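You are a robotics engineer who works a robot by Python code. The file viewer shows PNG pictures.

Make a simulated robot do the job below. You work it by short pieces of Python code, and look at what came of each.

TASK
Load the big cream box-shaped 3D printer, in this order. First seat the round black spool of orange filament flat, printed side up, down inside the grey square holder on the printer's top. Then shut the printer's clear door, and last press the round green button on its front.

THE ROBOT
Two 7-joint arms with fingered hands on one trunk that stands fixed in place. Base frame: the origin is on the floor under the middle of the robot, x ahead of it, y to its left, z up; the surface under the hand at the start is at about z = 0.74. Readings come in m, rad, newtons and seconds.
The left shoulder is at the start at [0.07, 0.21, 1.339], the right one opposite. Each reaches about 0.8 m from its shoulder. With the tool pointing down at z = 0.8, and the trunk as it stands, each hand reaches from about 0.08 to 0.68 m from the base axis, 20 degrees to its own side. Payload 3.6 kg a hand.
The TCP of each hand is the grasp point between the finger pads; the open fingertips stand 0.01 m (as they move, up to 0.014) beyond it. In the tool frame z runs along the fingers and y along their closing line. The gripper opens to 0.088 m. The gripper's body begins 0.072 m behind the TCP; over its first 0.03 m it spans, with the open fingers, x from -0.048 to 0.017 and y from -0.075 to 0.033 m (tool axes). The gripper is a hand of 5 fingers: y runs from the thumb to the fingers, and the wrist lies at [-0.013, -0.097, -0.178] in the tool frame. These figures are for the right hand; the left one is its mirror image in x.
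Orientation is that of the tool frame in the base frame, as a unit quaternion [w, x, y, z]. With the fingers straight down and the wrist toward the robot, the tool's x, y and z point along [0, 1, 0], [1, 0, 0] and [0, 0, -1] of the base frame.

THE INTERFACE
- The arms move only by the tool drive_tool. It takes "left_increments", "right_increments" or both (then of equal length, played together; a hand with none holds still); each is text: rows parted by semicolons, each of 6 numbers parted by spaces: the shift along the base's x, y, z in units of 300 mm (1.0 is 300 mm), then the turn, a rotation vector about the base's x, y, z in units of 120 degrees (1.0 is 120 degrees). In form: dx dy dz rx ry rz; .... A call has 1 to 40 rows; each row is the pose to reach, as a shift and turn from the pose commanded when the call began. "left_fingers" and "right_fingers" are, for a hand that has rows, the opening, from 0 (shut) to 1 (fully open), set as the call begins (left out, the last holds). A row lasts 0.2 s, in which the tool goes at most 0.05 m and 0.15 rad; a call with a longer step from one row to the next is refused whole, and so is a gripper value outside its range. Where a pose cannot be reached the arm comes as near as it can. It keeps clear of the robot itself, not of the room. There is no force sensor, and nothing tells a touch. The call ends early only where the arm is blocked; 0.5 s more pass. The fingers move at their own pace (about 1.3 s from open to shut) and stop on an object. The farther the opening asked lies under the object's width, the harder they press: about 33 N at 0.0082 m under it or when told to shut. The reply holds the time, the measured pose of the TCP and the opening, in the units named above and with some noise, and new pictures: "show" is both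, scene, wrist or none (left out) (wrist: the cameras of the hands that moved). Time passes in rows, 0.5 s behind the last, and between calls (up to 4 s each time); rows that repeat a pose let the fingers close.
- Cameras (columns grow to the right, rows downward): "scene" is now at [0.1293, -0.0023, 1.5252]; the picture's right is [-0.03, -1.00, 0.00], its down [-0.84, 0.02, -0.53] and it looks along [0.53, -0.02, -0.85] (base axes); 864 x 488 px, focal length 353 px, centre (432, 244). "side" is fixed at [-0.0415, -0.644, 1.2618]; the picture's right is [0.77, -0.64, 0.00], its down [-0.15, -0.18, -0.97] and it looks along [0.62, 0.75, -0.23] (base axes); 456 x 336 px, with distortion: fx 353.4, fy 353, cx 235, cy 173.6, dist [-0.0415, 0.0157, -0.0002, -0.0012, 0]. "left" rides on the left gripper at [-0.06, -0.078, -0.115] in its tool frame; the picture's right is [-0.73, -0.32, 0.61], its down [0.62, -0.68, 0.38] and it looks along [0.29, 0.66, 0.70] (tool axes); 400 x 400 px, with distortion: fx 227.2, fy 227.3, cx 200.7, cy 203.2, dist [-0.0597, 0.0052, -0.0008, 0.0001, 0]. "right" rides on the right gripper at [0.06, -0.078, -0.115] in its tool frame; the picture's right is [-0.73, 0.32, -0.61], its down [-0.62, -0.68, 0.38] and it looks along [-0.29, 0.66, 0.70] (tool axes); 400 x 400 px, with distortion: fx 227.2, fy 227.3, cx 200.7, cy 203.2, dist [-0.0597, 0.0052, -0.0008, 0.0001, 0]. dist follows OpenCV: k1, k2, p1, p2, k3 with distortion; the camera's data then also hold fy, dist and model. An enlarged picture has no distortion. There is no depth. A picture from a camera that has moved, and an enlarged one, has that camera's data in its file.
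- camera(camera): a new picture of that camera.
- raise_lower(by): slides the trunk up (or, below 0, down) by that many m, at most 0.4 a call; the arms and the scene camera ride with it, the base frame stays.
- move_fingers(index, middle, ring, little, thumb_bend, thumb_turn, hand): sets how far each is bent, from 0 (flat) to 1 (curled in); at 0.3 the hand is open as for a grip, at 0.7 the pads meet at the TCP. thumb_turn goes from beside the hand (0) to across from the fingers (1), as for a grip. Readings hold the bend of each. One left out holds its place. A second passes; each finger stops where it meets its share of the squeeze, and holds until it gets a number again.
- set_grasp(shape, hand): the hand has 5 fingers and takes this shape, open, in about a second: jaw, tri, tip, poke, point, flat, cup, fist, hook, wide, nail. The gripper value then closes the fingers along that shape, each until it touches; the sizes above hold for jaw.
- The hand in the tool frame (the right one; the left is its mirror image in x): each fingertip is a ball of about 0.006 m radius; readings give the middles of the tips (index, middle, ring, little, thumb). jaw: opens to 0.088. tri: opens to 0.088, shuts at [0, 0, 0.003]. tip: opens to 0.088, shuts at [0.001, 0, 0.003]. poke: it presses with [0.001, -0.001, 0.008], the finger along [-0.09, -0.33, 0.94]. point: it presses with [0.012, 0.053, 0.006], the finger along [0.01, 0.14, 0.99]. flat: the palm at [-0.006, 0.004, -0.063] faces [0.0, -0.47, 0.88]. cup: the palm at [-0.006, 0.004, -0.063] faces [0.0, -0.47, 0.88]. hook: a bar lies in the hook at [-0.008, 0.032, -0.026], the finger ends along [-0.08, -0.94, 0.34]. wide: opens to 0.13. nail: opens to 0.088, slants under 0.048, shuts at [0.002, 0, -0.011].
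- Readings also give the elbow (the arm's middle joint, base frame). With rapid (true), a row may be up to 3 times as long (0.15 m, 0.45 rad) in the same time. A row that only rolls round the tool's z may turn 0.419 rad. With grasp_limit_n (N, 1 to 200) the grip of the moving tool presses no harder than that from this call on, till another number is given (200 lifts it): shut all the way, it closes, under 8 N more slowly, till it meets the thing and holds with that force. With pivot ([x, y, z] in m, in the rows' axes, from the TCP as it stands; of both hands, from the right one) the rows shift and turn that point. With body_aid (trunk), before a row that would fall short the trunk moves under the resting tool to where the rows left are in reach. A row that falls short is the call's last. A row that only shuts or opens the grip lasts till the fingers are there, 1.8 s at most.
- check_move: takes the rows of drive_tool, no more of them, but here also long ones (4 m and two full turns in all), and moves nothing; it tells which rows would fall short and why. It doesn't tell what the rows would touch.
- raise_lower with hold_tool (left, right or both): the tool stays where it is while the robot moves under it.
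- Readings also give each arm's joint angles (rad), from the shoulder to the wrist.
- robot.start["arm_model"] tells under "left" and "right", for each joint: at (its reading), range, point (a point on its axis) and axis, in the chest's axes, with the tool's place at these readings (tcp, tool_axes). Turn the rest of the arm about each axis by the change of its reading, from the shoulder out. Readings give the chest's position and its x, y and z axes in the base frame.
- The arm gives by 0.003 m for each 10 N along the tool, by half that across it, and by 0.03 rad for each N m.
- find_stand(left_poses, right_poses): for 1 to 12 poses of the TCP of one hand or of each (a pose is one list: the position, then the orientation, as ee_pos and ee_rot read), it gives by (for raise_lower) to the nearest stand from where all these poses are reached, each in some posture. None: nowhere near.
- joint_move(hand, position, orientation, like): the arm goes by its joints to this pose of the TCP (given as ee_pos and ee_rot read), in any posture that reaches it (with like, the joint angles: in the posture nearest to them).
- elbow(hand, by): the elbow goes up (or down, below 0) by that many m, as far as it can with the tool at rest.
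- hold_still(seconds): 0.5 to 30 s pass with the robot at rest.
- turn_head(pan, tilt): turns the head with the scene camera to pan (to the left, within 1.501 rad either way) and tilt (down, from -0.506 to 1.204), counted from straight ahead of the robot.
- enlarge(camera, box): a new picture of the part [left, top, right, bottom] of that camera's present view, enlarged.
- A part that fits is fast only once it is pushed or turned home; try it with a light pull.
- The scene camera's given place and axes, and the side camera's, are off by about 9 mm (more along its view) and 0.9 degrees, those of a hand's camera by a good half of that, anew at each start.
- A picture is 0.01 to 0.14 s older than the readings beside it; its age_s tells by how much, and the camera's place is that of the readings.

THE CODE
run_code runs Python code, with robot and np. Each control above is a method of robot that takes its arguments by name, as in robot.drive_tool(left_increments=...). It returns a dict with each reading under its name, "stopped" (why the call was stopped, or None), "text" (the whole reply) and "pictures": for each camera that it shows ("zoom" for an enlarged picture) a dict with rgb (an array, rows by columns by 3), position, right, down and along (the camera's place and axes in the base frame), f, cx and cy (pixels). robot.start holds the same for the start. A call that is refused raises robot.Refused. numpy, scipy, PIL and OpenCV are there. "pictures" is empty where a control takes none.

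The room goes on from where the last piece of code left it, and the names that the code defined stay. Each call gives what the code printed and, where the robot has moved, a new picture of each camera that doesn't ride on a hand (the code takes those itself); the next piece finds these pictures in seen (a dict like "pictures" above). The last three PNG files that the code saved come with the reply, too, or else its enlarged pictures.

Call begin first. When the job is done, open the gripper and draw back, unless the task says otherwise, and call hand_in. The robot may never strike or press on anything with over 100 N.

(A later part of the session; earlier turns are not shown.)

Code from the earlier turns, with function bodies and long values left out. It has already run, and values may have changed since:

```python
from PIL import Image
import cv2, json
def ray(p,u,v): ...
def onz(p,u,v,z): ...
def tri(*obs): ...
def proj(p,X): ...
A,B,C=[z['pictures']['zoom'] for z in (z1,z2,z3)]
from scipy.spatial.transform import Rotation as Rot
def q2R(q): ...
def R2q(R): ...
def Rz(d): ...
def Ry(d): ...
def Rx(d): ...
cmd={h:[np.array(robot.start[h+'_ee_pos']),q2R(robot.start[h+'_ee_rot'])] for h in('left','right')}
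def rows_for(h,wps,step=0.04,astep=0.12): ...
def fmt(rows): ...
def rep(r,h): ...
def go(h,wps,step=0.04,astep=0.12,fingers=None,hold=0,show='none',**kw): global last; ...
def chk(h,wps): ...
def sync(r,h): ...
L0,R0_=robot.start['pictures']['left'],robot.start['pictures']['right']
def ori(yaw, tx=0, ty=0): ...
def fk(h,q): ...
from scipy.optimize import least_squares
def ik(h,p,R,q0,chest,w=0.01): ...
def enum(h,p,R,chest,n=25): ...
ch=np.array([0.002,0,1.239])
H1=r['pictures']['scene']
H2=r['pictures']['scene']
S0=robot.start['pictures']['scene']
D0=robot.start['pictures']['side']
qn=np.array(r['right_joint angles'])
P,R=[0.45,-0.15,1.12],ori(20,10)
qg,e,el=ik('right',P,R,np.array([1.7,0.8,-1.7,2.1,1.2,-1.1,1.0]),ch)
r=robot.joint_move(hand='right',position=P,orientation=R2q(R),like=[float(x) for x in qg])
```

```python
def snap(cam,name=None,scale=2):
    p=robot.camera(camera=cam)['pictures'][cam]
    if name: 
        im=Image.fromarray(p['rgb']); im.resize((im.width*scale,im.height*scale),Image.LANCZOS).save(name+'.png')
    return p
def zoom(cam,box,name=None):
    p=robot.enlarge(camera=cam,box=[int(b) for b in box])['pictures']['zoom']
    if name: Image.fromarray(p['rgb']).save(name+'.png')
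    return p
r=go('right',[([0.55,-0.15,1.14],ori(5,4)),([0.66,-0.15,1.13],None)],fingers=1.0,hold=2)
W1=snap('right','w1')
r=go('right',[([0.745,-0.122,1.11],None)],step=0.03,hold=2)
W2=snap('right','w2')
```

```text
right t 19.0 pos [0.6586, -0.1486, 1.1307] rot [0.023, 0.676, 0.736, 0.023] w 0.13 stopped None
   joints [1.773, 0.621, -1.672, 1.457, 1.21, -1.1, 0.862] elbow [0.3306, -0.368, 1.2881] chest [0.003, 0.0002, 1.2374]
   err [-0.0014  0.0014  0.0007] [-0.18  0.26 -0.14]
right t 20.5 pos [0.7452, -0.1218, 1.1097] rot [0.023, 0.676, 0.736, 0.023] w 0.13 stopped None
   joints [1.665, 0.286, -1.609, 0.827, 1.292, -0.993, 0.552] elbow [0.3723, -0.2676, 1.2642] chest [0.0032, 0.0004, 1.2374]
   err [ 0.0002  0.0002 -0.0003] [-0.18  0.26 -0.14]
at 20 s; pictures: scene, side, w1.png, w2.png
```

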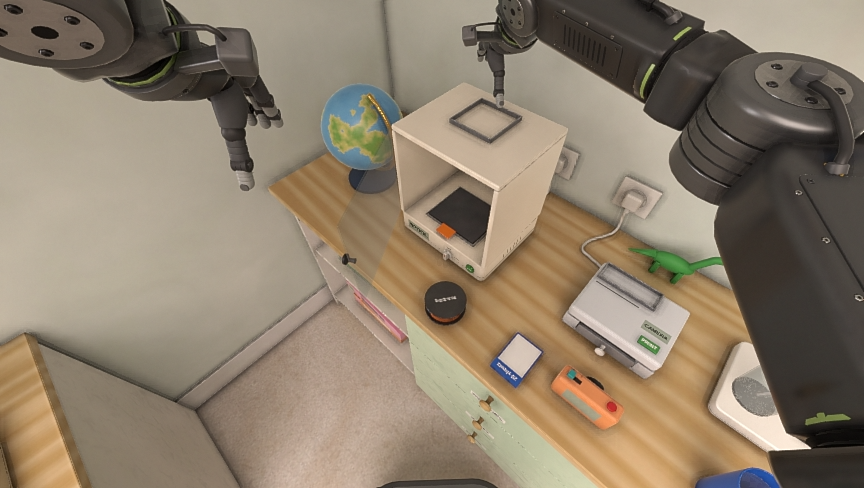

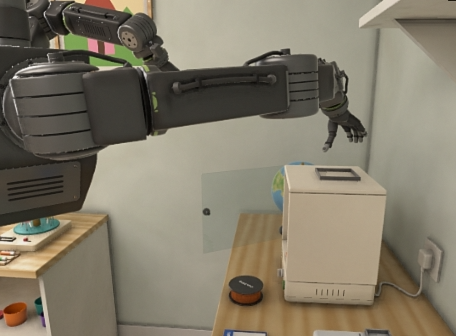

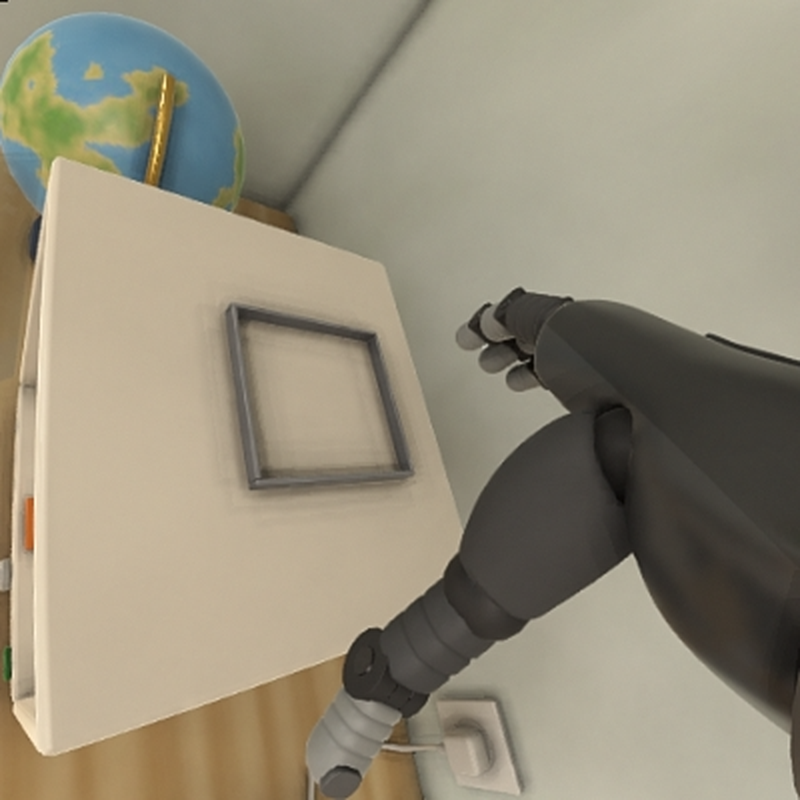

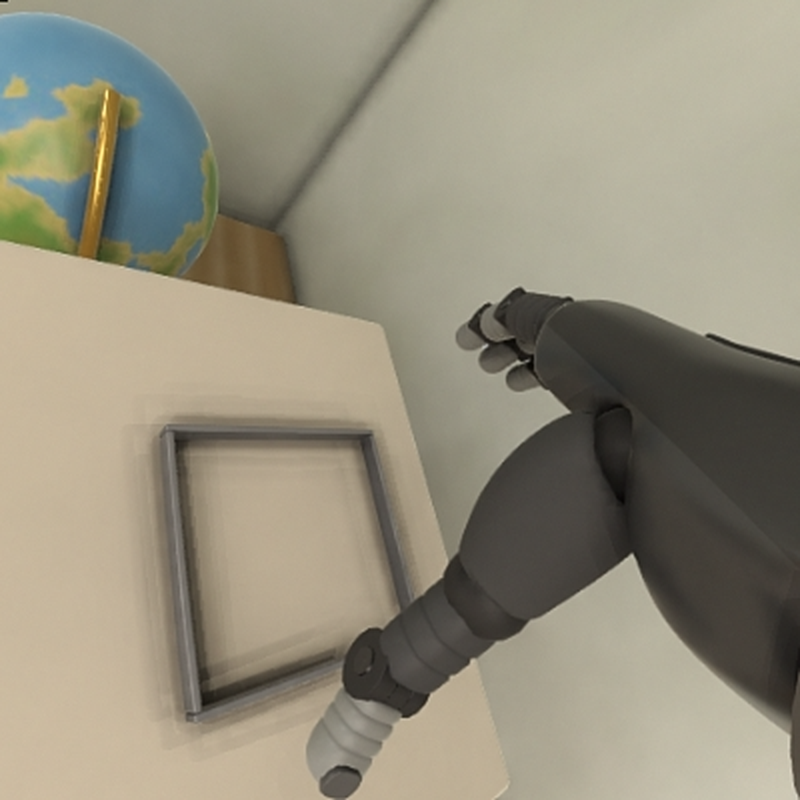

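```python
h=lambda p,u,v:(p,(u-0.5)/2,(v-0.5)/2)
print('FL',tri(h(W1,228,304),h(W2,165,425),h(R0_,276,233)))
print('BL',tri(h(W1,379,334),h(W2,373,430),h(R0_,354,248)))
print('FR',tri(h(W1,250,487),h(W2,187,718),h(R0_,297,321)))
print('BR',tri(h(W1,414,475),h(R0_,377,324)))
print('pFL',tri(h(W1,57,157),h(R0_,183,158)))
print('pFR',tri(h(W1,46,755),h(R0_,224,401)))
Z2=zoom('right',[60,190,240,370],'z2')
r=go('right',[([0.66,-0.15,1.13],None)],hold=2)
Z1=zoom('right',[100,135,225,260],'z1')
r=go('right',[([0.46,-0.10,1.12],ori(30,4)),([0.46,-0.07,0.98],ori(45,4)),([0.47,-0.07,0.90],None)],hold=2)
W3=snap('right','w3')
```

```text
FL (array([ 0.7419, -0.0502,  1.0491]), [0.0007, 0.0007, 0.0002])
BL (array([ 0.8067, -0.12  ,  1.0565]), [0.0018, 0.0008, 0.0019])
FR (array([ 0.672 , -0.1216,  1.0439]), [0.0011, 0.0004, 0.0014])
BR (array([ 0.739 , -0.1896,  1.0529]), [0.0007, 0.0007])
pFL (array([0.7409, 0.0613, 1.0417]), [0.0003, 0.0003])
pFR (array([ 0.5587, -0.1214,  1.0364]), [0.0019, 0.0019])
right t 21.9 pos [0.658, -0.1507, 1.1287] rot [0.022, 0.676, 0.736, 0.026] w 0.13 stopped None
   joints [1.758, 0.635, -1.665, 1.473, 1.192, -1.094, 0.871] elbow [0.3292, -0.369, 1.2892] chest [0.0037, 0.0013, 1.2409]
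   err [-0.002  -0.0007 -0.0013] [ 0.15  0.11 -0.13]
right t 25.0 pos [0.47, -0.07, 0.9005] rot [0.014, 0.382, 0.924, 0.031] w 0.13 stopped None
   joints [1.326, 0.796, -1.847, 1.997, 0.675, -0.665, 0.826] elbow [0.2965, -0.4082, 1.1754] chest [0.0029, -0.0, 1.2398]
   err [0.     0.     0.0005] [-0.16 -0.01  0.07]
at 25 s; pictures: scene, side, z2.png, z1.png, w3.png
```

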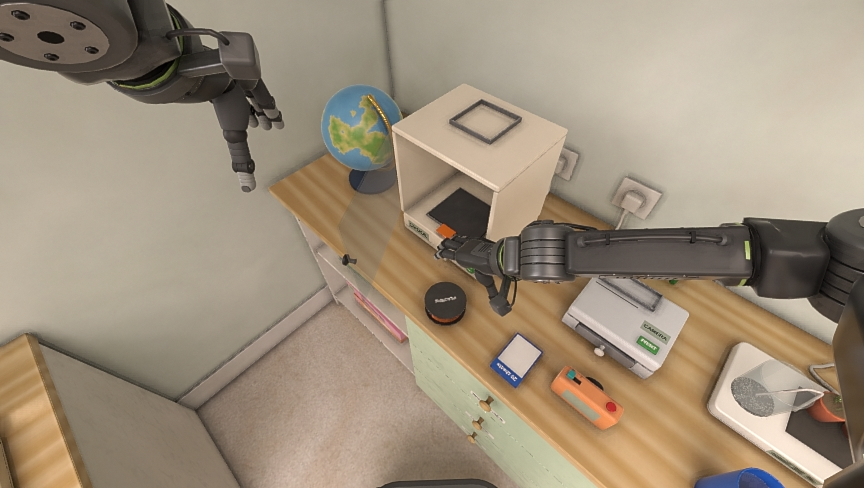

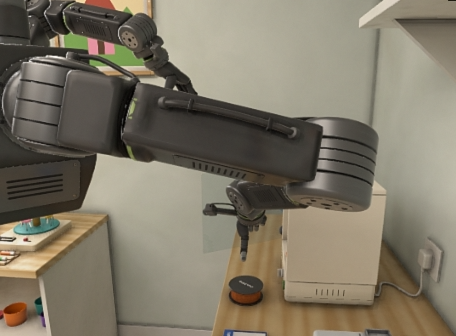

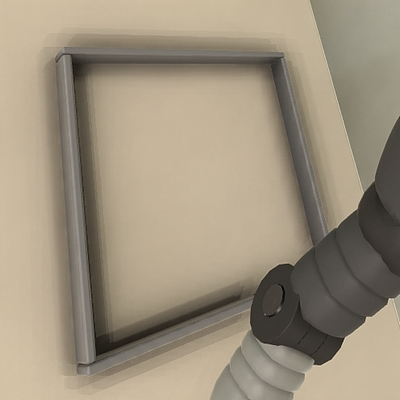

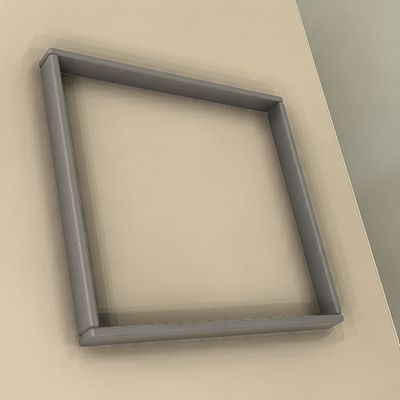

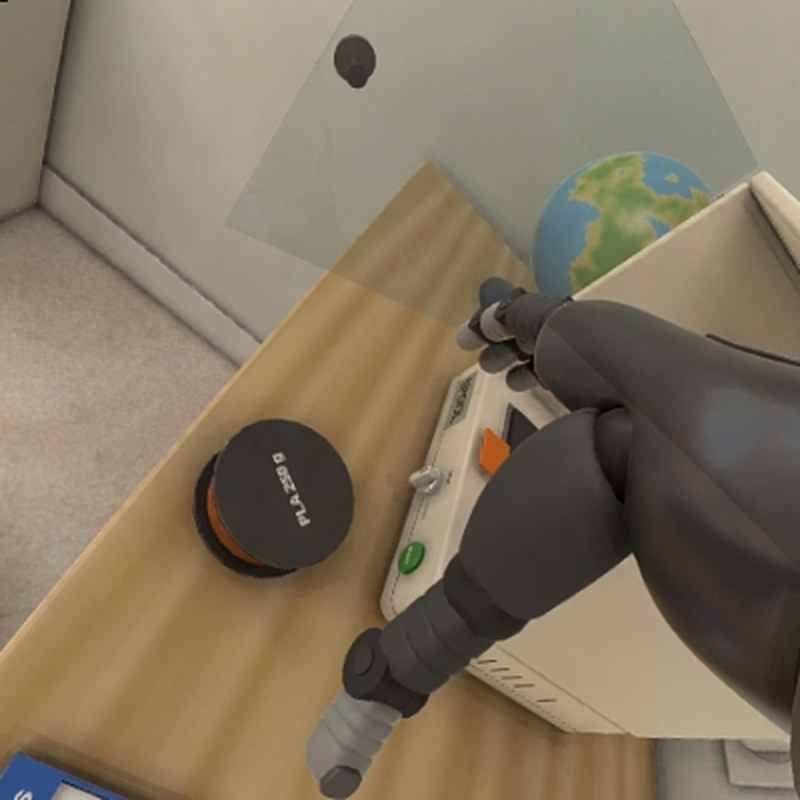

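```python
Z3=zoom('right',[85,190,225,330],'z3')
r=go('right',[([0.50,-0.042,0.84],None)],step=0.025,hold=2)
W4=snap('right')
Z4=zoom('right',[90,195,250,355],'z4')
SC=zoom('scene',[390,210,530,350],'sc')
```

```text
right t 26.1 pos [0.4984, -0.0421, 0.8416] rot [0.014, 0.381, 0.924, 0.03] w 0.13 stopped None
   joints [1.203, 0.627, -1.833, 1.731, 0.62, -0.571, 0.815] elbow [0.3158, -0.3661, 1.1411] chest [0.0028, 0.0001, 1.2398]
   err [-0.0016 -0.0001  0.0016] [-0.27  0.03  0.18]
at 26 s; pictures: scene, side, z3.png, z4.png, sc.png
```

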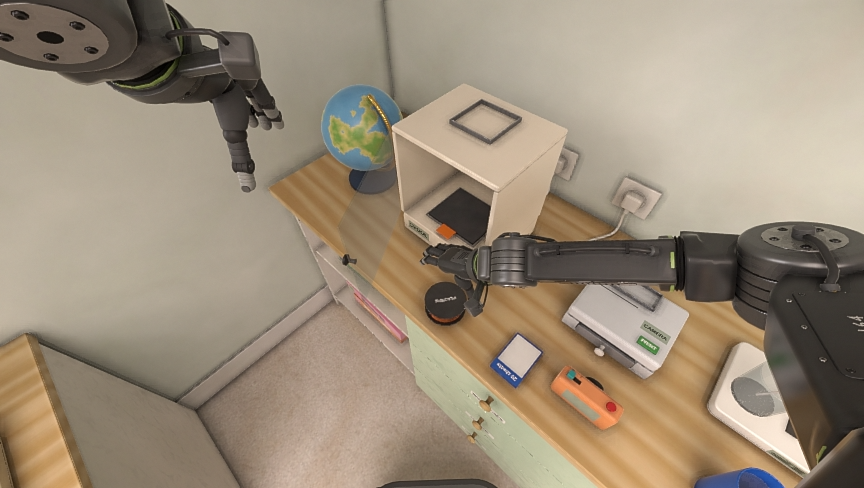

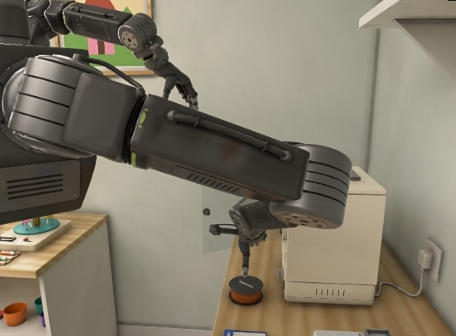

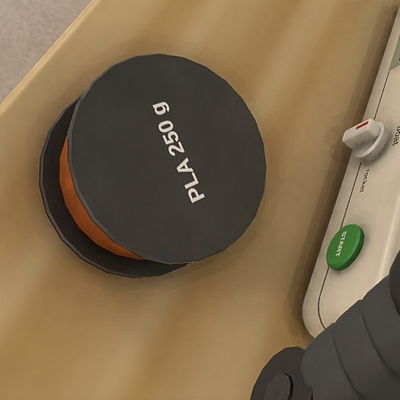

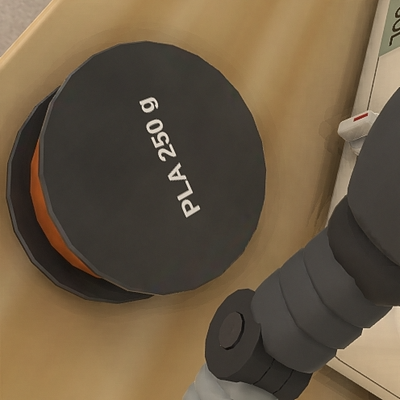

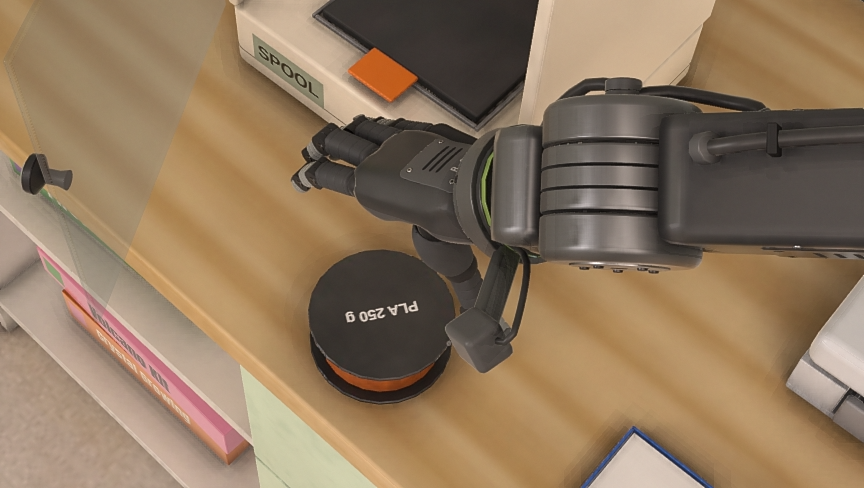

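```python
def corr(p,d):
    M=np.array([p['right'],p['down'],p['along']]).T
    M2=M@Rot.from_rotvec(d[3:]).as_matrix()
    q=dict(p); q['position']=np.array(p['position'])+M@d[:3]; q['right'],q['down'],q['along']=M2.T; return q
hh=lambda u,v:((u-0.5)/2,(v-0.5)/2)
OBS=[ # cam, pic, name, (u,v), sigma
('scene',A,'HFL',(429,107),1),('scene',A,'HFR',(498,147),1),('scene',A,'HBR',(555,101),1),('scene',A,'HBL',(487,63),1),
('side',B,'HFL',(265,35),1),('side',B,'HFR',(275,51),1),('side',B,'HBR',(354,53),1),('side',B,'HBL',(336,36),1),
('right',R0_,'HFL',hh(276,233),1),('right',R0_,'HFR',hh(297,321),1),('right',R0_,'HBR',hh(377,324),1),('right',R0_,'HBL',hh(354,248),1),
('left',L0,'HFL',hh(610,211),1),('left',L0,'HFR',hh(720,188),1),('left',L0,'HBR',hh(721,108),1),('left',L0,'HBL',hh(617,139),1),
('right',Z1,'HFL',(49,48),2),('right',Z1,'HFR',(88,336),3),('right',Z1,'HBR',(343,316),2),('right',Z1,'HBL',(282,97),2),
('right',Z2,'HFL',(62,47),2),('right',Z2,'HFR',(88,369),3),('right',Z2,'HBL',(285,53),2),
('scene',C,'P',(446,344),1.5),('scene',SC,'P',(415,301),1.5),('right',Z3,'P',(205,196),1.5),('right',Z4,'P',(199,209),1.5),
('scene',C,'g',(373,359),1.5),('scene',SC,'g',(350,316),1.5),('right',Z3,'g',(162,108),1.5),('right',Z4,'g',(149,105),1.5),
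('scene',C,'btn',(499,238),1.5),('right',Z3,'btn',(342,246),1.5),('left',L0,'btn',hh(778,386),1),('side',B,'btn',(203,263),2),
('scene',C,'dial',(404,184),2),('right',Z3,'dial',(363,124),3),
('scene',A,'dtop',(245,304),1.5),('side',B,'dtop',(45,45),1),('scene',C,'dtop',(7,119),2),('scene',SC,'dtop',(4,63),2),
('side',B,'dbot',(48,201),1),('right',W3,'dbot',hh(226,222),1),('scene',C,'dbot',(113,343),3),('scene',SC,'dbot',(108,309),3),
]
OBS=[o for o in OBS if o[2]!='dial']
CIRC=[('scene',C,'t',[(329,357),(488,357),(408,285),(408,428)]),('right',Z3,'t',[(160,54),(266,165),(68,148),(185,263),(110,71),(240,233),(100,229)]),
('right',Z4,'t',[(145,41),(266,180),(42,150),(160,294),(80,69),(235,264),(70,246)]),('side',B,'t',[(97,260),(164,261),(130,243),(132,277)]),
('scene',SC,'t',[(308,311),(382,249),(382,376)]),
('right',Z3,'b',[(39,170),(140,278),(70,248)]),('right',Z4,'b',[(6,185),(110,302),(35,264)]),('scene',C,'b',[(406,451)]),('side',B,'b',[(131,304)]),('scene',SC,'b',[(380,404)])]
cams=['scene','side','right','left']; free=['P','g','btn','dtop','dbot']
def unpack(x):
    D={c:x[6*i:6*i+6] for i,c in enumerate(cams)}; g=x[24:]
    cx,cy,hz,yaw,s,sx,sy,sz,sr,tz=g[:10]; Pn={}
    for n,(a,b) in dict(HFL=(1,1),HFR=(-1,1),HBR=(-1,-1),HBL=(1,-1)).items():
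        Pn[n]=np.array([cx,cy,hz])+Rot.from_euler('z',yaw).apply([a*s/2,b*s/2,0])
    for i,n in enumerate(free): Pn[n]=g[10+3*i:13+3*i]
    return D,g,Pn
def res(x):
    D,g,Pn=unpack(x); o=[]
    for c,p,n,uv,s in OBS: o+=list((proj(corr(p,D[c]),Pn[n])-uv)/s)
    for c,p,t,pts in CIRC:
        q=corr(p,D[c])
        for u,v in pts: o.append((np.linalg.norm(onz(q,u,v,g[7] if t=='t' else g[9])[:2]-g[5:7])-g[8])/0.001)
    o+=[(Pn['P'][2]-g[7])/0.0005,(Pn['g'][2]-g[7])/0.0005]+list((Pn['dtop'][:2]-Pn['dbot'][:2])/0.001)
    for c in cams:
        k=1 if c in('scene','side') else 0.6
        o+=list(D[c][:3]/(0.006*k))+list(D[c][3:]/(0.01*k))
    return np.array(o)
x0=np.r_[np.zeros(24),0.745,-0.122,1.048,np.pi/4,0.1,0.503,-0.04,0.779,0.044,0.74,0.5,-0.06,0.78,0.5,-0.02,0.78,0.58,-0.1,0.77,0.485,0.125,1.04,0.485,0.125,0.8]
sol=least_squares(res,x0,loss='soft_l1'); D,g,Pn=unpack(sol.x)
np.set_printoptions(suppress=True,linewidth=150)
cov=np.linalg.inv(sol.jac.T@sol.jac)
for c in cams: print(c,D[c].round(4))
print(g[:10].round(4)); print(np.sqrt(np.diag(cov))[24:34].round(4)); print({k:v.round(4) for k,v in Pn.items()}); print(res(sol.x).round(1))
for tip in r['right_fingertips']:
    X=np.array(r['right_ee_pos'])+q2R(r['right_ee_rot']).apply(tip); print(proj(W4,X)*2,proj(corr(W4,D['right']),X)*2)
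```

```text
scene [ 0.0073 -0.0061 -0.0072 -0.0087 -0.0186  0.0078]
side [-0.0006  0.0047  0.0034  0.0044 -0.0032 -0.0033]
right [-0.0019 -0.0005  0.0011  0.0015  0.0023  0.0071]
left [-0.0001 -0.0005 -0.0018 -0.0002  0.0026  0.0064]
[ 0.7428 -0.1193  1.0504  0.7858  0.0993  0.5034 -0.0335  0.7765  0.0442  0.7403]
[0.0025 0.0025 0.0031 0.0063 0.0007 0.0026 0.0027 0.0037 0.0004 0.0038]
{'HFL': array([ 0.7428, -0.0491,  1.0504]), 'HFR': array([ 0.6726, -0.1193,  1.0504]), 'HBR': array([ 0.7429, -0.1895,  1.0504]), 'HBL': array([ 0.813 , -0.1193,  1.0504]), 'P': array([ 0.5097, -0.0545,  0.7765]), 'g': array([ 0.5009, -0.014 ,  0.7765]), 'btn': array([ 0.5823, -0.0917,  0.7679]), 'dtop': array([0.4859, 0.1328, 1.04  ]), 'dbot': array([0.4862, 0.1313, 0.8073])}
[-0.3 -1.6  0.7  0.1  0.3  0.2 -1.   0.8 -0.1 -0.  -0.1  0.1 -0.1 -0.  -0.   0.5 -0.3 -0.1  0.1 -2.3  0.3  0.  -0.1  1.  -0.8 -0.9 -1.2 -1.5  0.7
  0.4  1.5  0.4  0.1  0.2  1.8 -0.8  0.4  1.3 -0.6  0.3 -0.1 -0.6 -0.1  0.5 -1.6 -0.9 -0.6 -0.9 -0.3 -0.  -0.4 -0.2  0.   1.   0.6  0.  -0.5 -0.2
  0.1 -0.6 -0.2  0.5  0.9 -0.2 -0.1 -0.6  0.2  2.7  0.4  0.2 -0.4  1.  -0.7  0.4  0.4 -0.7  0.9 -0.6  0.1 -2.   0.6  0.9 -2.8  7.9 -2.6  3.6  0.5
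  0.5  0.   0.7 -0.1 -0.3  1.1  1.3 -1.  -0.7  1.8  1.  -0.1 -0.2  0.  -0.4  0.5  0.2  0.3 -0.1 -0.7 -3.   0.5  0.1 -0.9  0.2  0.4 -0.1 -0.3 -0.9
 -1.  -0.9  0.3  0.2  0.1 -0.  -0.4  1.4  1.2 -1.  -1.2 -0.9 -1.9  0.8 -0.1  0.8  0.6  0.4 -0.3 -0.3 -0.5 -0.2  0.3  0.2  0.4  1.2 -0.  -0.2 -0.5
 -0.   0.4  1.1]
[464.08985554 338.03687792] [467.57737495 339.21666489]
[488.39128622 361.41143402] [492.01687319 362.51441565]
[512.83929873 380.42967877] [516.60748344 381.4322821 ]
[568.74755372 393.96958983] [573.13485859 394.70984117]
[328.07245251 745.22783815] [337.81006973 753.01312045]
at 26 s; pictures: none, as the robot has not moved
```

```python
Rg=ori(45,4)
Pg=np.array([0.5034,-0.0335,0.7655])+Rz(45).apply([0,0.004,0])
print(Pg)
r=go('right',[([Pg[0],Pg[1],0.81],Rg)],step=0.02,fingers=0.88,hold=2)
W5=snap('right','w5')
r=go('right',[([Pg[0],Pg[1],0.785],Rg)],step=0.01,hold=1)
W6=snap('right','w6')
zs=zoom('side',[205,235,295,315],'zs')
```

```text
[ 0.50057157 -0.03067157  0.7655    ]
right t 27.5 pos [0.5005, -0.0307, 0.8096] rot [0.014, 0.382, 0.924, 0.03] w 0.1145 stopped None
   joints [1.145, 0.562, -1.841, 1.637, 0.553, -0.534, 0.853] elbow [0.3193, -0.3517, 1.1192] chest [0.0032, -0.0002, 1.238]
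   err [-0.0001 -0.     -0.0004] [-0.27  0.03  0.07]
right t 28.5 pos [0.5008, -0.0314, 0.7837] rot [0.014, 0.381, 0.924, 0.031] w 0.1151 stopped None
   joints [1.087, 0.534, -1.833, 1.56, 0.515, -0.492, 0.852] elbow [0.3146, -0.3456, 1.1022] chest [0.0031, -0.0003, 1.2381]
   err [ 0.0002 -0.0007 -0.0013] [-0.16 -0.02  0.18]
at 29 s; pictures: scene, side, w5.png, w6.png, zs.png
```

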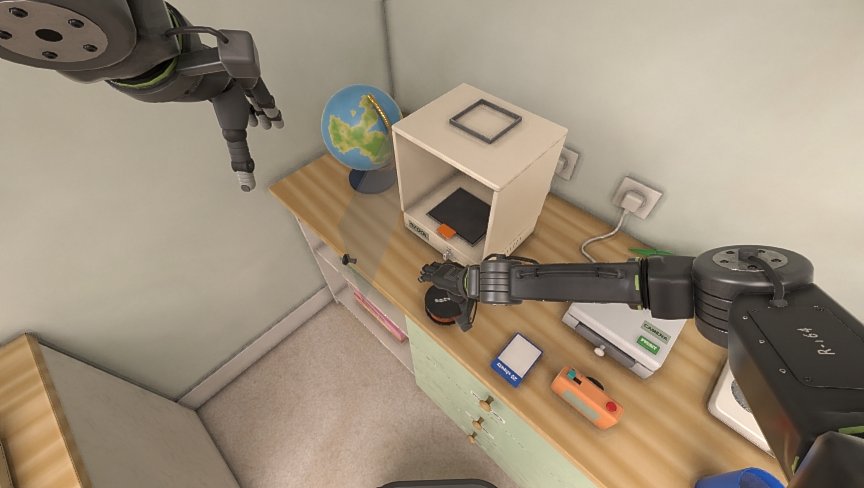

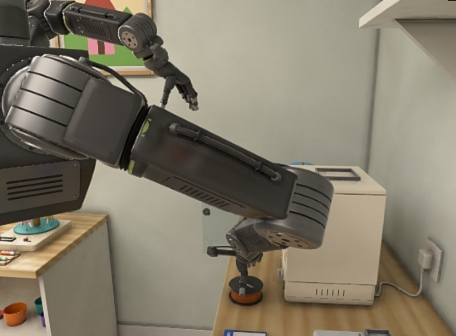

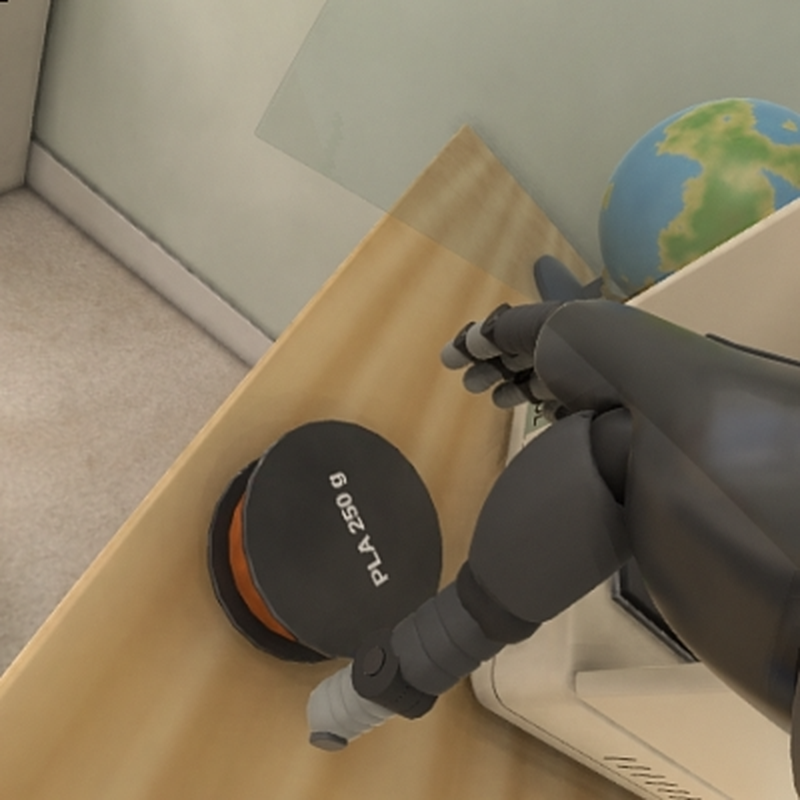

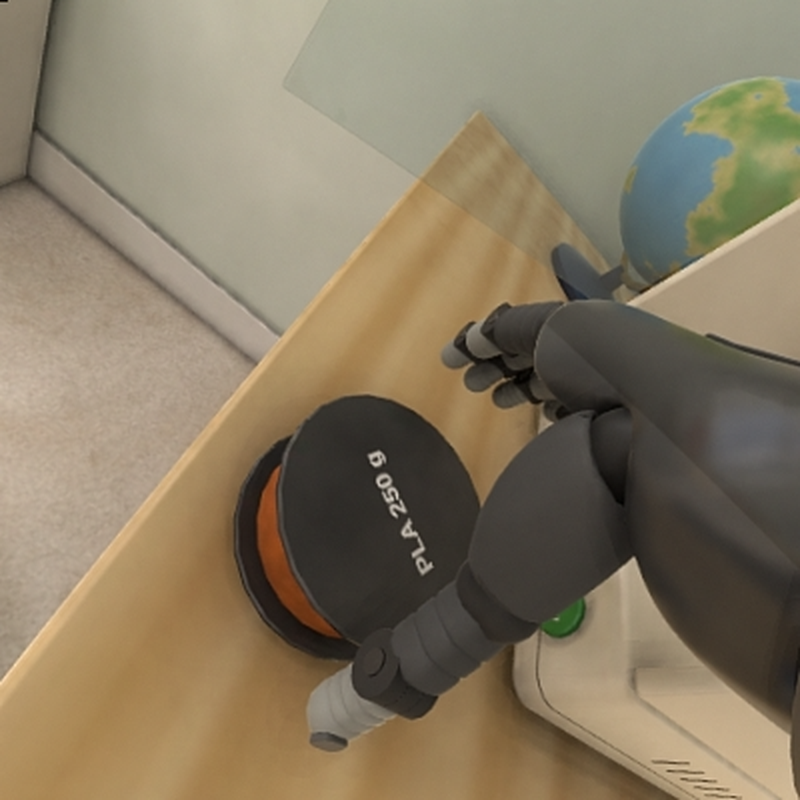

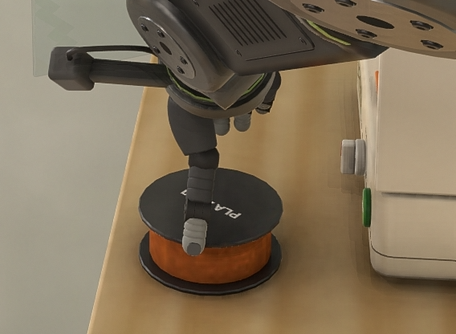

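```python
def tipsW(r,h='right'): return np.array(r[h+'_ee_pos'])+q2R(r[h+'_ee_rot']).apply(r[h+'_fingertips'])
T=tipsW(r); print(T.round(4))
zc=corr(zs,D['side']); print([proj(zc,t).round() for t in T], proj(zc,g[5:8]).round())
OBS+=[('right',W5,'P',hh(388,580),0.7),('right',W5,'g',hh(337,479),0.7),('right',W6,'P',hh(433,569),0.7),('right',W6,'g',hh(376,457),0.7),('side',zs,'btn',(365,208),2)]
CIRC+=[('right',W5,'t',[hh(330,420),hh(441,555),hh(244,515)]),('right',W6,'t',[hh(362,395),hh(277,500)]),('right',W5,'b',[hh(206,540),hh(305,662)]),('right',W6,'b',[hh(233,535)]),('side',zs,'t',[(138,207),(283,209),(225,245)]),('side',zs,'b',[(210,295)])]
sol=least_squares(res,sol.x,loss='soft_l1'); D,g,Pn=unpack(sol.x)
for c in cams: print(c,D[c].round(4))
print(g[:10].round(4))
zc=corr(zs,D['side']); print([proj(zc,t).round() for t in T], proj(zc,g[5:8]).round())
Pg=np.array([g[5],g[6],g[7]-0.011])+Rz(45).apply([0,0.003,0]); print(Pg)
r=go('right',[(Pg,Rg)],step=0.007,hold=1)
W7=snap('right','w7'); zs2=zoom('side',[205,245,295,315],'zs')
```

```text
[[ 0.5416  0.017   0.7933]
 [ 0.5511  0.0065  0.7932]
 [ 0.5604 -0.0033  0.7948]
 [ 0.5664 -0.0166  0.8115]
 [ 0.4549 -0.0773  0.7858]]
[array([203., 128.]), array([225., 130.]), array([245., 129.]), array([266., 110.]), array([198., 247.])] [210. 202.]
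scene [ 0.0065 -0.0053 -0.0074 -0.0083 -0.0187  0.0091]
side [-0.001   0.0021  0.0035  0.0003 -0.0029 -0.0036]
right [-0.0022 -0.0007  0.0018  0.0006  0.0008  0.0076]
left [-0.0002 -0.0002 -0.0015 -0.0008  0.0025  0.0068]
[ 0.7432 -0.119   1.0493  0.7854  0.0994  0.5043 -0.0326  0.7733  0.0447  0.7384]
[array([203., 126.]), array([225., 127.]), array([245., 126.]), array([266., 108.]), array([198., 245.])] [210. 203.]
[ 0.50220089 -0.03047017  0.76227088]
right t 29.8 pos [0.5032, -0.0309, 0.7621] rot [0.014, 0.381, 0.924, 0.031] w 0.1151 stopped None
   joints [1.04, 0.501, -1.826, 1.477, 0.49, -0.449, 0.843] elbow [0.3096, -0.3334, 1.0925] chest [0.0031, -0.0002, 1.2381]
   err [ 0.001  -0.0004 -0.0002] [-0.16 -0.02  0.18]
at 30 s; pictures: scene, side, w7.png, zs.png
```

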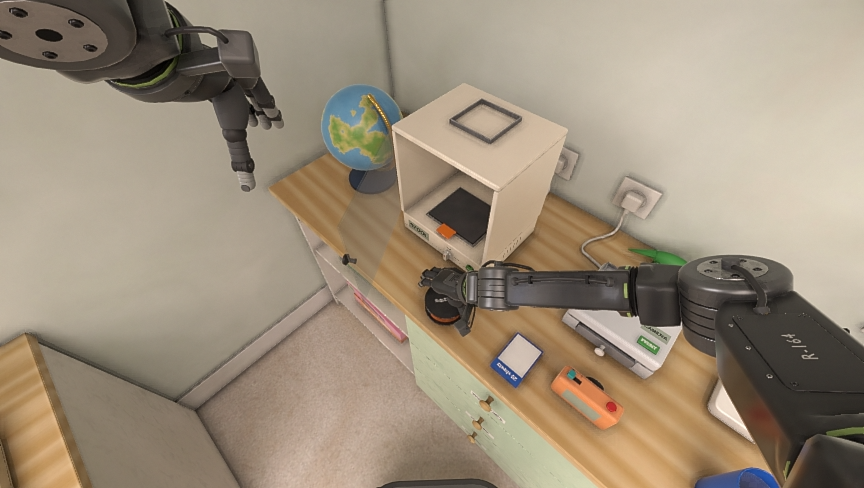

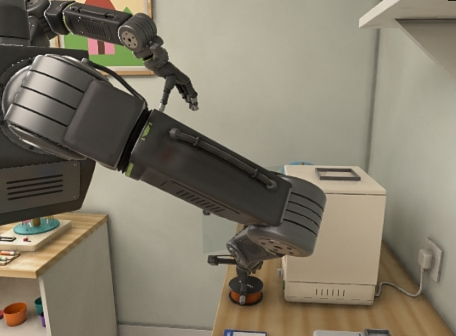

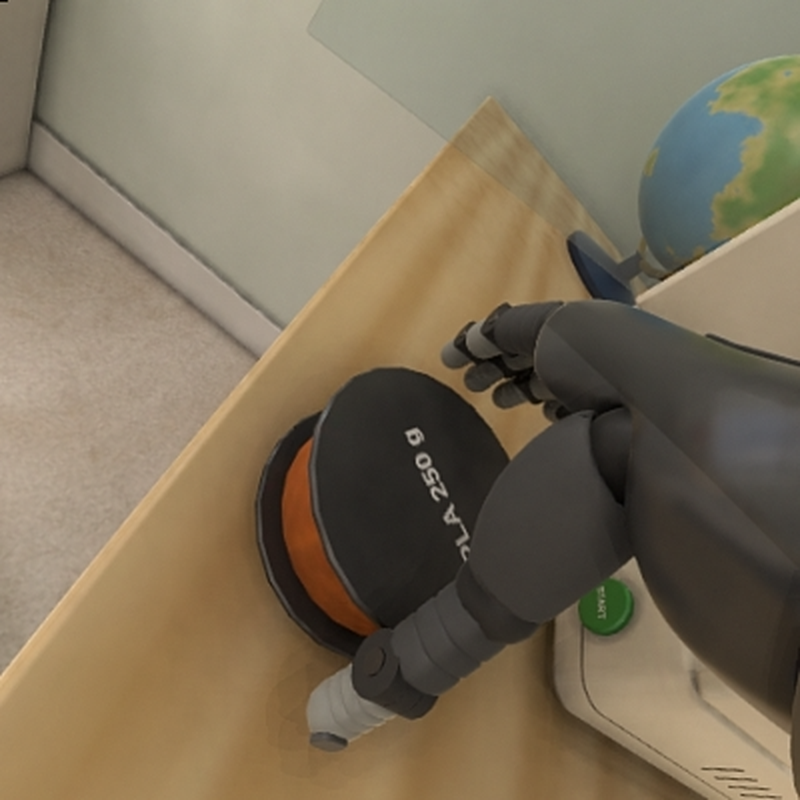

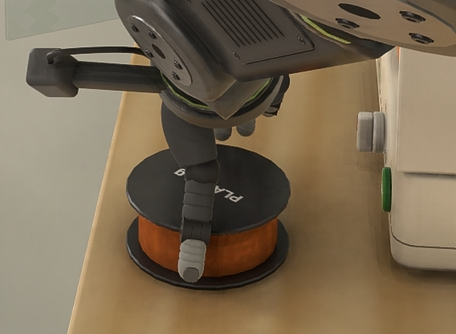

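```python
r=go('right',[(Pg,Rg)],fingers=0.76,hold=3); print(r['right_fingertips']); print(tipsW(r).round(4))
W8=snap('right','w7')
r=go('right',[(Pg,Rg)],fingers=0.0,hold=6,grasp_limit_n=15); print(r['right_fingertips'],r['right_bend']); print(tipsW(r).round(4))
W9=snap('right','w8'); zs2=zoom('side',[205,245,295,315],'zs')
```

```text
right t 31.5 pos [0.5031, -0.0307, 0.7621] rot [0.014, 0.381, 0.924, 0.031] w 0.0984 stopped None
   joints [1.04, 0.501, -1.826, 1.477, 0.49, -0.449, 0.843] elbow [0.3096, -0.3334, 1.0925] chest [0.003, -0.0002, 1.2381]
   err [ 0.0009 -0.0002 -0.0002] [-0.16 -0.02  0.18]
[[0.005, 0.0548, -0.0006], [-0.0094, 0.0559, -0.0008], [-0.0236, 0.0557, -0.0034], [-0.0364, 0.0527, -0.0197], [-0.0001, -0.0563, -0.0024]]
[[ 0.5381  0.0116  0.7664]
 [ 0.549   0.0022  0.7667]
 [ 0.5588 -0.0081  0.7693]
 [ 0.565  -0.02    0.7854]
 [ 0.4635 -0.0707  0.7607]]
right t 33.3 pos [0.5007, -0.0299, 0.7649] rot [0.013, 0.38, 0.924, 0.029] w 0.0785 stopped None
   joints [1.049, 0.501, -1.834, 1.48, 0.506, -0.449, 0.838] elbow [0.3134, -0.3344, 1.091] chest [0.0025, 0.0, 1.2399]
   err [-0.0015  0.0006  0.0026] [-0.33  0.17  0.29]
[[0.0051, 0.0504, 0.0023], [-0.0093, 0.0442, 0.0031], [-0.0242, 0.0428, -0.0005], [-0.0357, 0.042, -0.0124], [0.0008, -0.0487, 0.0016]] [0.29, 0.36, 0.37, 0.39, 0.36, 0.97]
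[[ 0.5326  0.0095  0.7658]
 [ 0.5385 -0.005   0.7646]
 [ 0.5479 -0.0166  0.7682]
 [ 0.555  -0.0258  0.78  ]
 [ 0.466  -0.0638  0.7602]]
at 33 s; pictures: scene, side, w7.png, w8.png, zs.png
```

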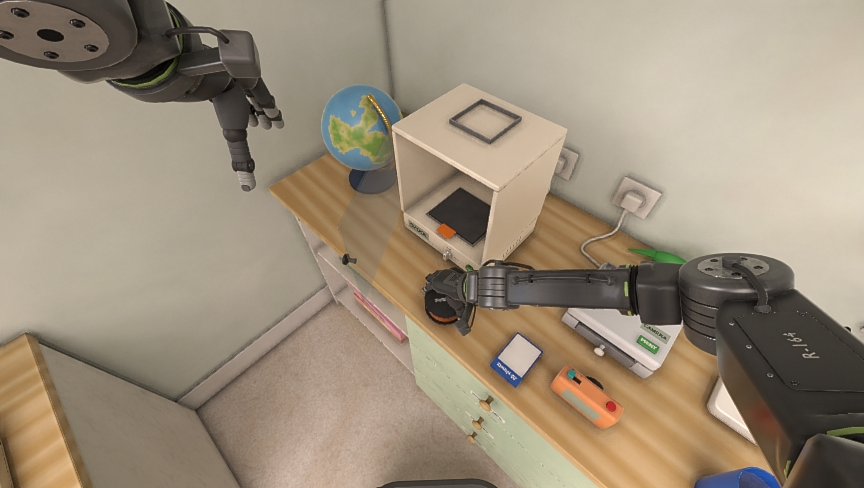

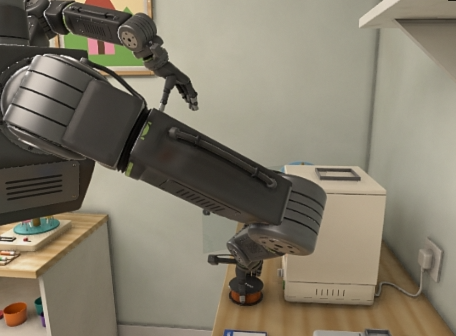

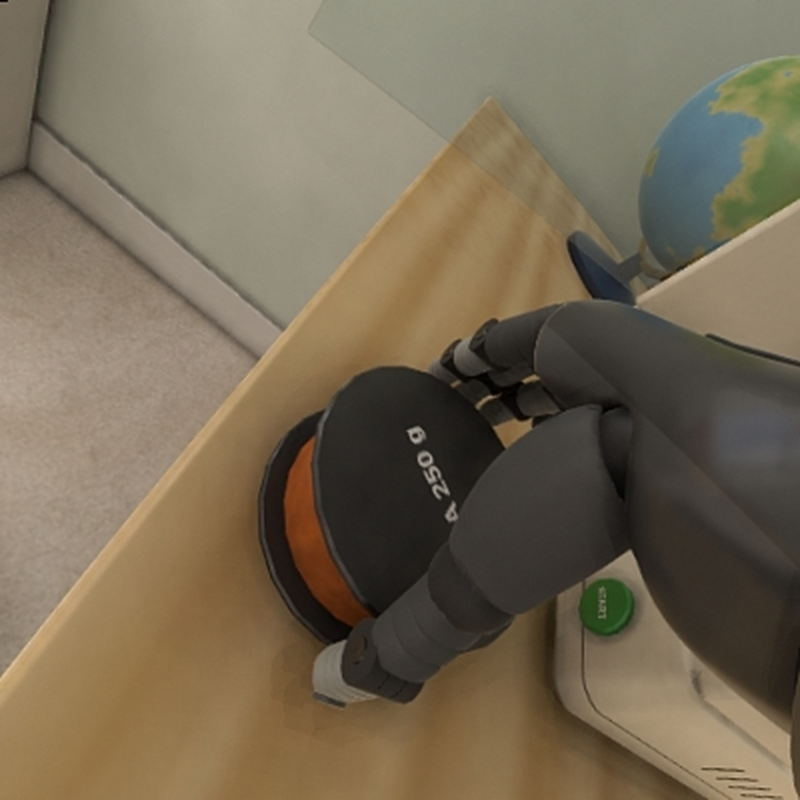

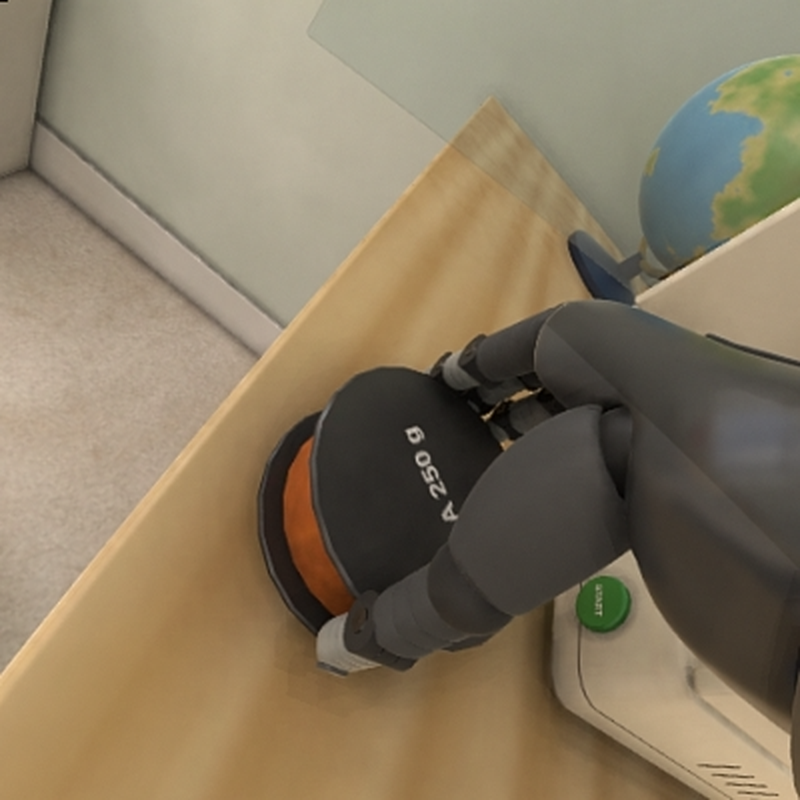

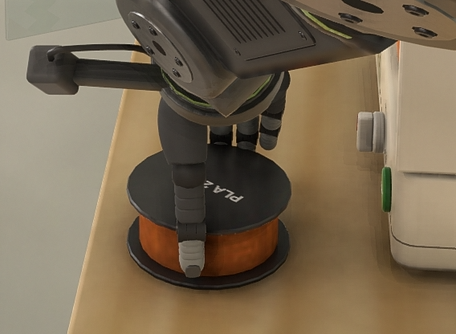

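```python
r=go('right',[(Pg+[0,0,0.022],Rg)],step=0.006,hold=2); print(r['right_fingertips'],r['right_bend'])
W10=snap('right','w8'); zs2=zoom('side',[205,235,295,305],'zs')
```

```text
right t 34.6 pos [0.5007, -0.0305, 0.7836] rot [0.015, 0.382, 0.924, 0.031] w 0.0783 stopped None
   joints [1.079, 0.532, -1.822, 1.553, 0.52, -0.492, 0.838] elbow [0.3128, -0.3426, 1.1027] chest [0.0033, 0.0007, 1.2381]
   err [-0.0015 -0.     -0.0007] [-0.21 -0.12  0.07]
[[0.0057, 0.0491, 0.0015], [-0.0098, 0.0432, 0.003], [-0.0234, 0.043, -0.0006], [-0.0357, 0.042, -0.0124], [-0.0004, -0.0496, 0.0015]] [0.3, 0.36, 0.37, 0.39, 0.36, 0.98]
at 35 s; pictures: scene, side, w8.png, zs.png
```

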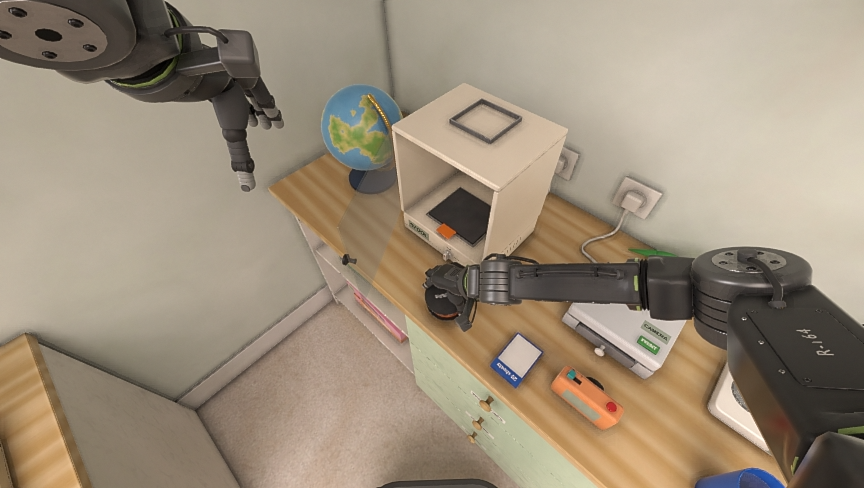

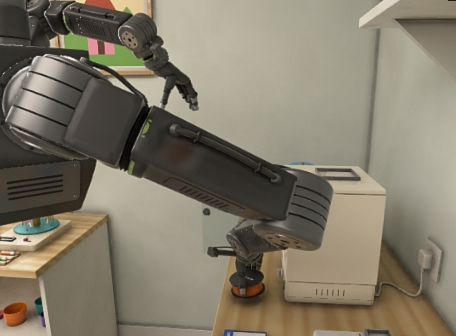

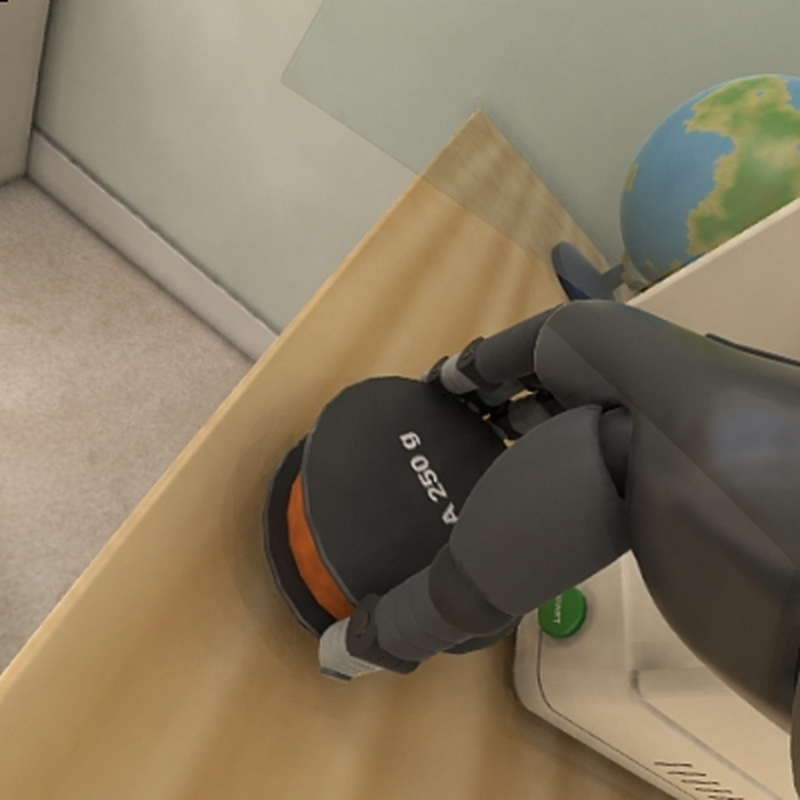

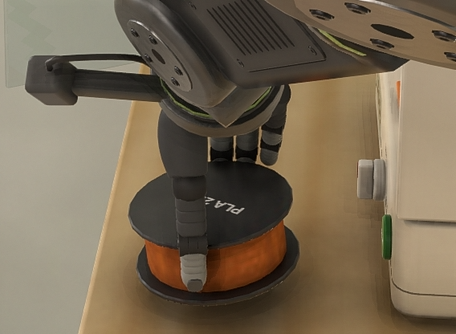

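```python
Za=zoom('right',[120,170,290,340],'za')
r=robot.hold_still(seconds=3)
Zb=zoom('right',[120,170,290,340],'zb'); zs2=zoom('side',[215,255,285,305],'zs'); print(r['right_fingertips'],r['right_bend'])
```

```text
[[0.0051, 0.0497, 0.0024], [-0.0098, 0.0432, 0.003], [-0.0233, 0.0429, 0.0012], [-0.0357, 0.042, -0.0124], [-0.0004, -0.0496, 0.0015]] [0.29, 0.36, 0.37, 0.39, 0.36, 0.98]
at 38 s; pictures: scene, side, za.png, zb.png, zs.png
```

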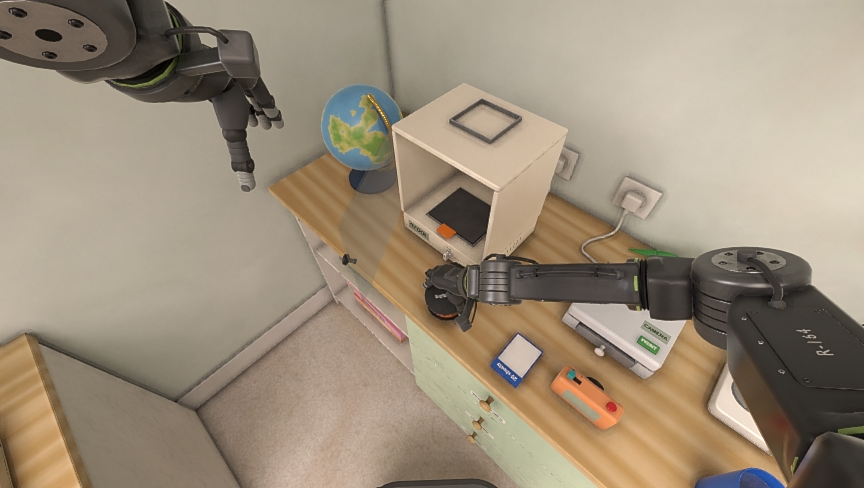

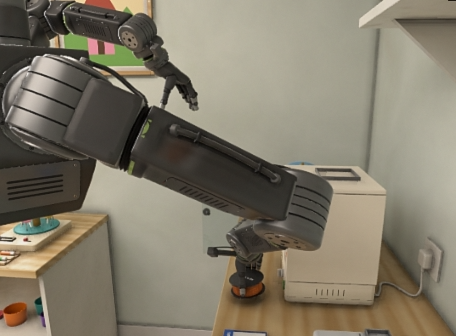

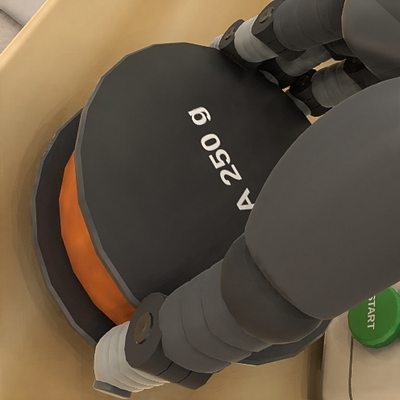

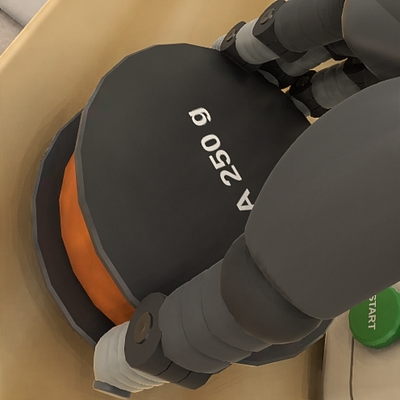

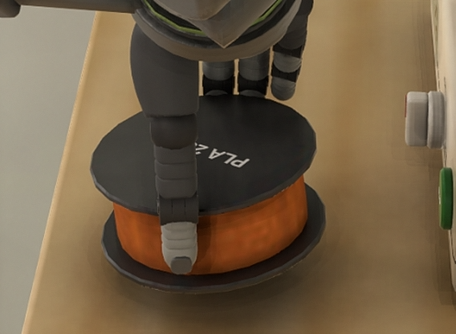

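```python
SR,SH=0.0445,0.035
def onplane(p,u,v,c,n):
    o,d=ray(p,u,v); return o+d*((c-o)@n)/(d@n)
def fitspool(obs,c0,pr=None):
    def f(x):
        c=x[:3]; n=np.array([x[3],x[4],1]); n/=np.linalg.norm(n); o=[]
        for p,dz,pts,w in obs:
            cc=c-n*dz
            for u,v in pts: o.append(w*(np.linalg.norm(onplane(p,u,v,cc,n)-cc)-SR)/0.001)
        return np.array(o)
    s=least_squares(f,np.r_[c0,0,0],loss='soft_l1'); n=np.array([s.x[3],s.x[4],1]); n/=np.linalg.norm(n)
    print('fit',s.x.round(4),s.fun.round(1)); return s.x[:3],n
wz=corr(Zb,D['right']); sz=corr(zs2,D['side'])
c,n=fitspool([(wz,0,[(185,43),(150,46),(125,58),(103,79),(86,110),(79,150),(84,195),(102,245),(135,296),(310,124),(293,357),(255,365)],1),
 (wz,SH,[(36,170),(30,215),(38,260),(62,305),(48,148)],1),
 (sz,0,[(90,167),(316,140),(225,95),(125,119),(290,108),(230,209),(125,203),(290,182)],0.6),
 (sz,SH,[(102,240),(326,222),(200,294),(290,270),(135,279)],0.6)],[0.503,-0.032,0.795])
Pm,Rm=np.array(r['right_ee_pos']),q2R(r['right_ee_rot'])
ct=Rm.inv().apply(c-Pm); nt=Rm.inv().apply(n); print(ct.round(4),nt.round(3),np.degrees(np.arccos(n[2])))
def draw(p,c,n,name,holder=True,sc=2):
    im=cv2.resize(p['rgb'],None,fx=sc,fy=sc,interpolation=cv2.INTER_CUBIC).copy()
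    a=np.cross(n,[1,0,0]);a/=np.linalg.norm(a);b=np.cross(n,a)
    for dz in (0,SH):
        for t in np.linspace(0,2*np.pi,60):
            u=proj(p,c-n*dz+SR*(a*np.cos(t)+b*np.sin(t)))*sc; cv2.circle(im,(int(u[0]),int(u[1])),1,(0,255,0),-1)
    if holder:
        K=[Pn[k] for k in('HFL','HFR','HBR','HBL')]
        for i in range(4):
            for t in np.linspace(0,1,15):
                u=proj(p,K[i]*t+K[i-1]*(1-t))*sc; cv2.circle(im,(int(u[0]),int(u[1])),1,(255,0,0),-1)
    Image.fromarray(im).save(name+'.png')
draw(wz,c,n,'a',False); draw(sz,c,n,'b',False)
```

```text
fit [ 0.5064 -0.0334  0.7917 -0.0914  0.0741] [ 0.1  0.2  0.1  0.   0.1 -0.  -0.4 -0.7 -0.7  0.7  1.4  1.1  0.3  0.  -0.4 -1.2 -0.3  1.2 -0.7 -1.6 -0.3 -1.   0.8  1.2 -0.5  0.7 -0.3  0.2 -0.3
 -0.2]
[-0.0064  0.0025 -0.008 ] [ 0.11   0.055 -0.992] 6.708249766058379
at 38 s; pictures: a.png, b.png
```

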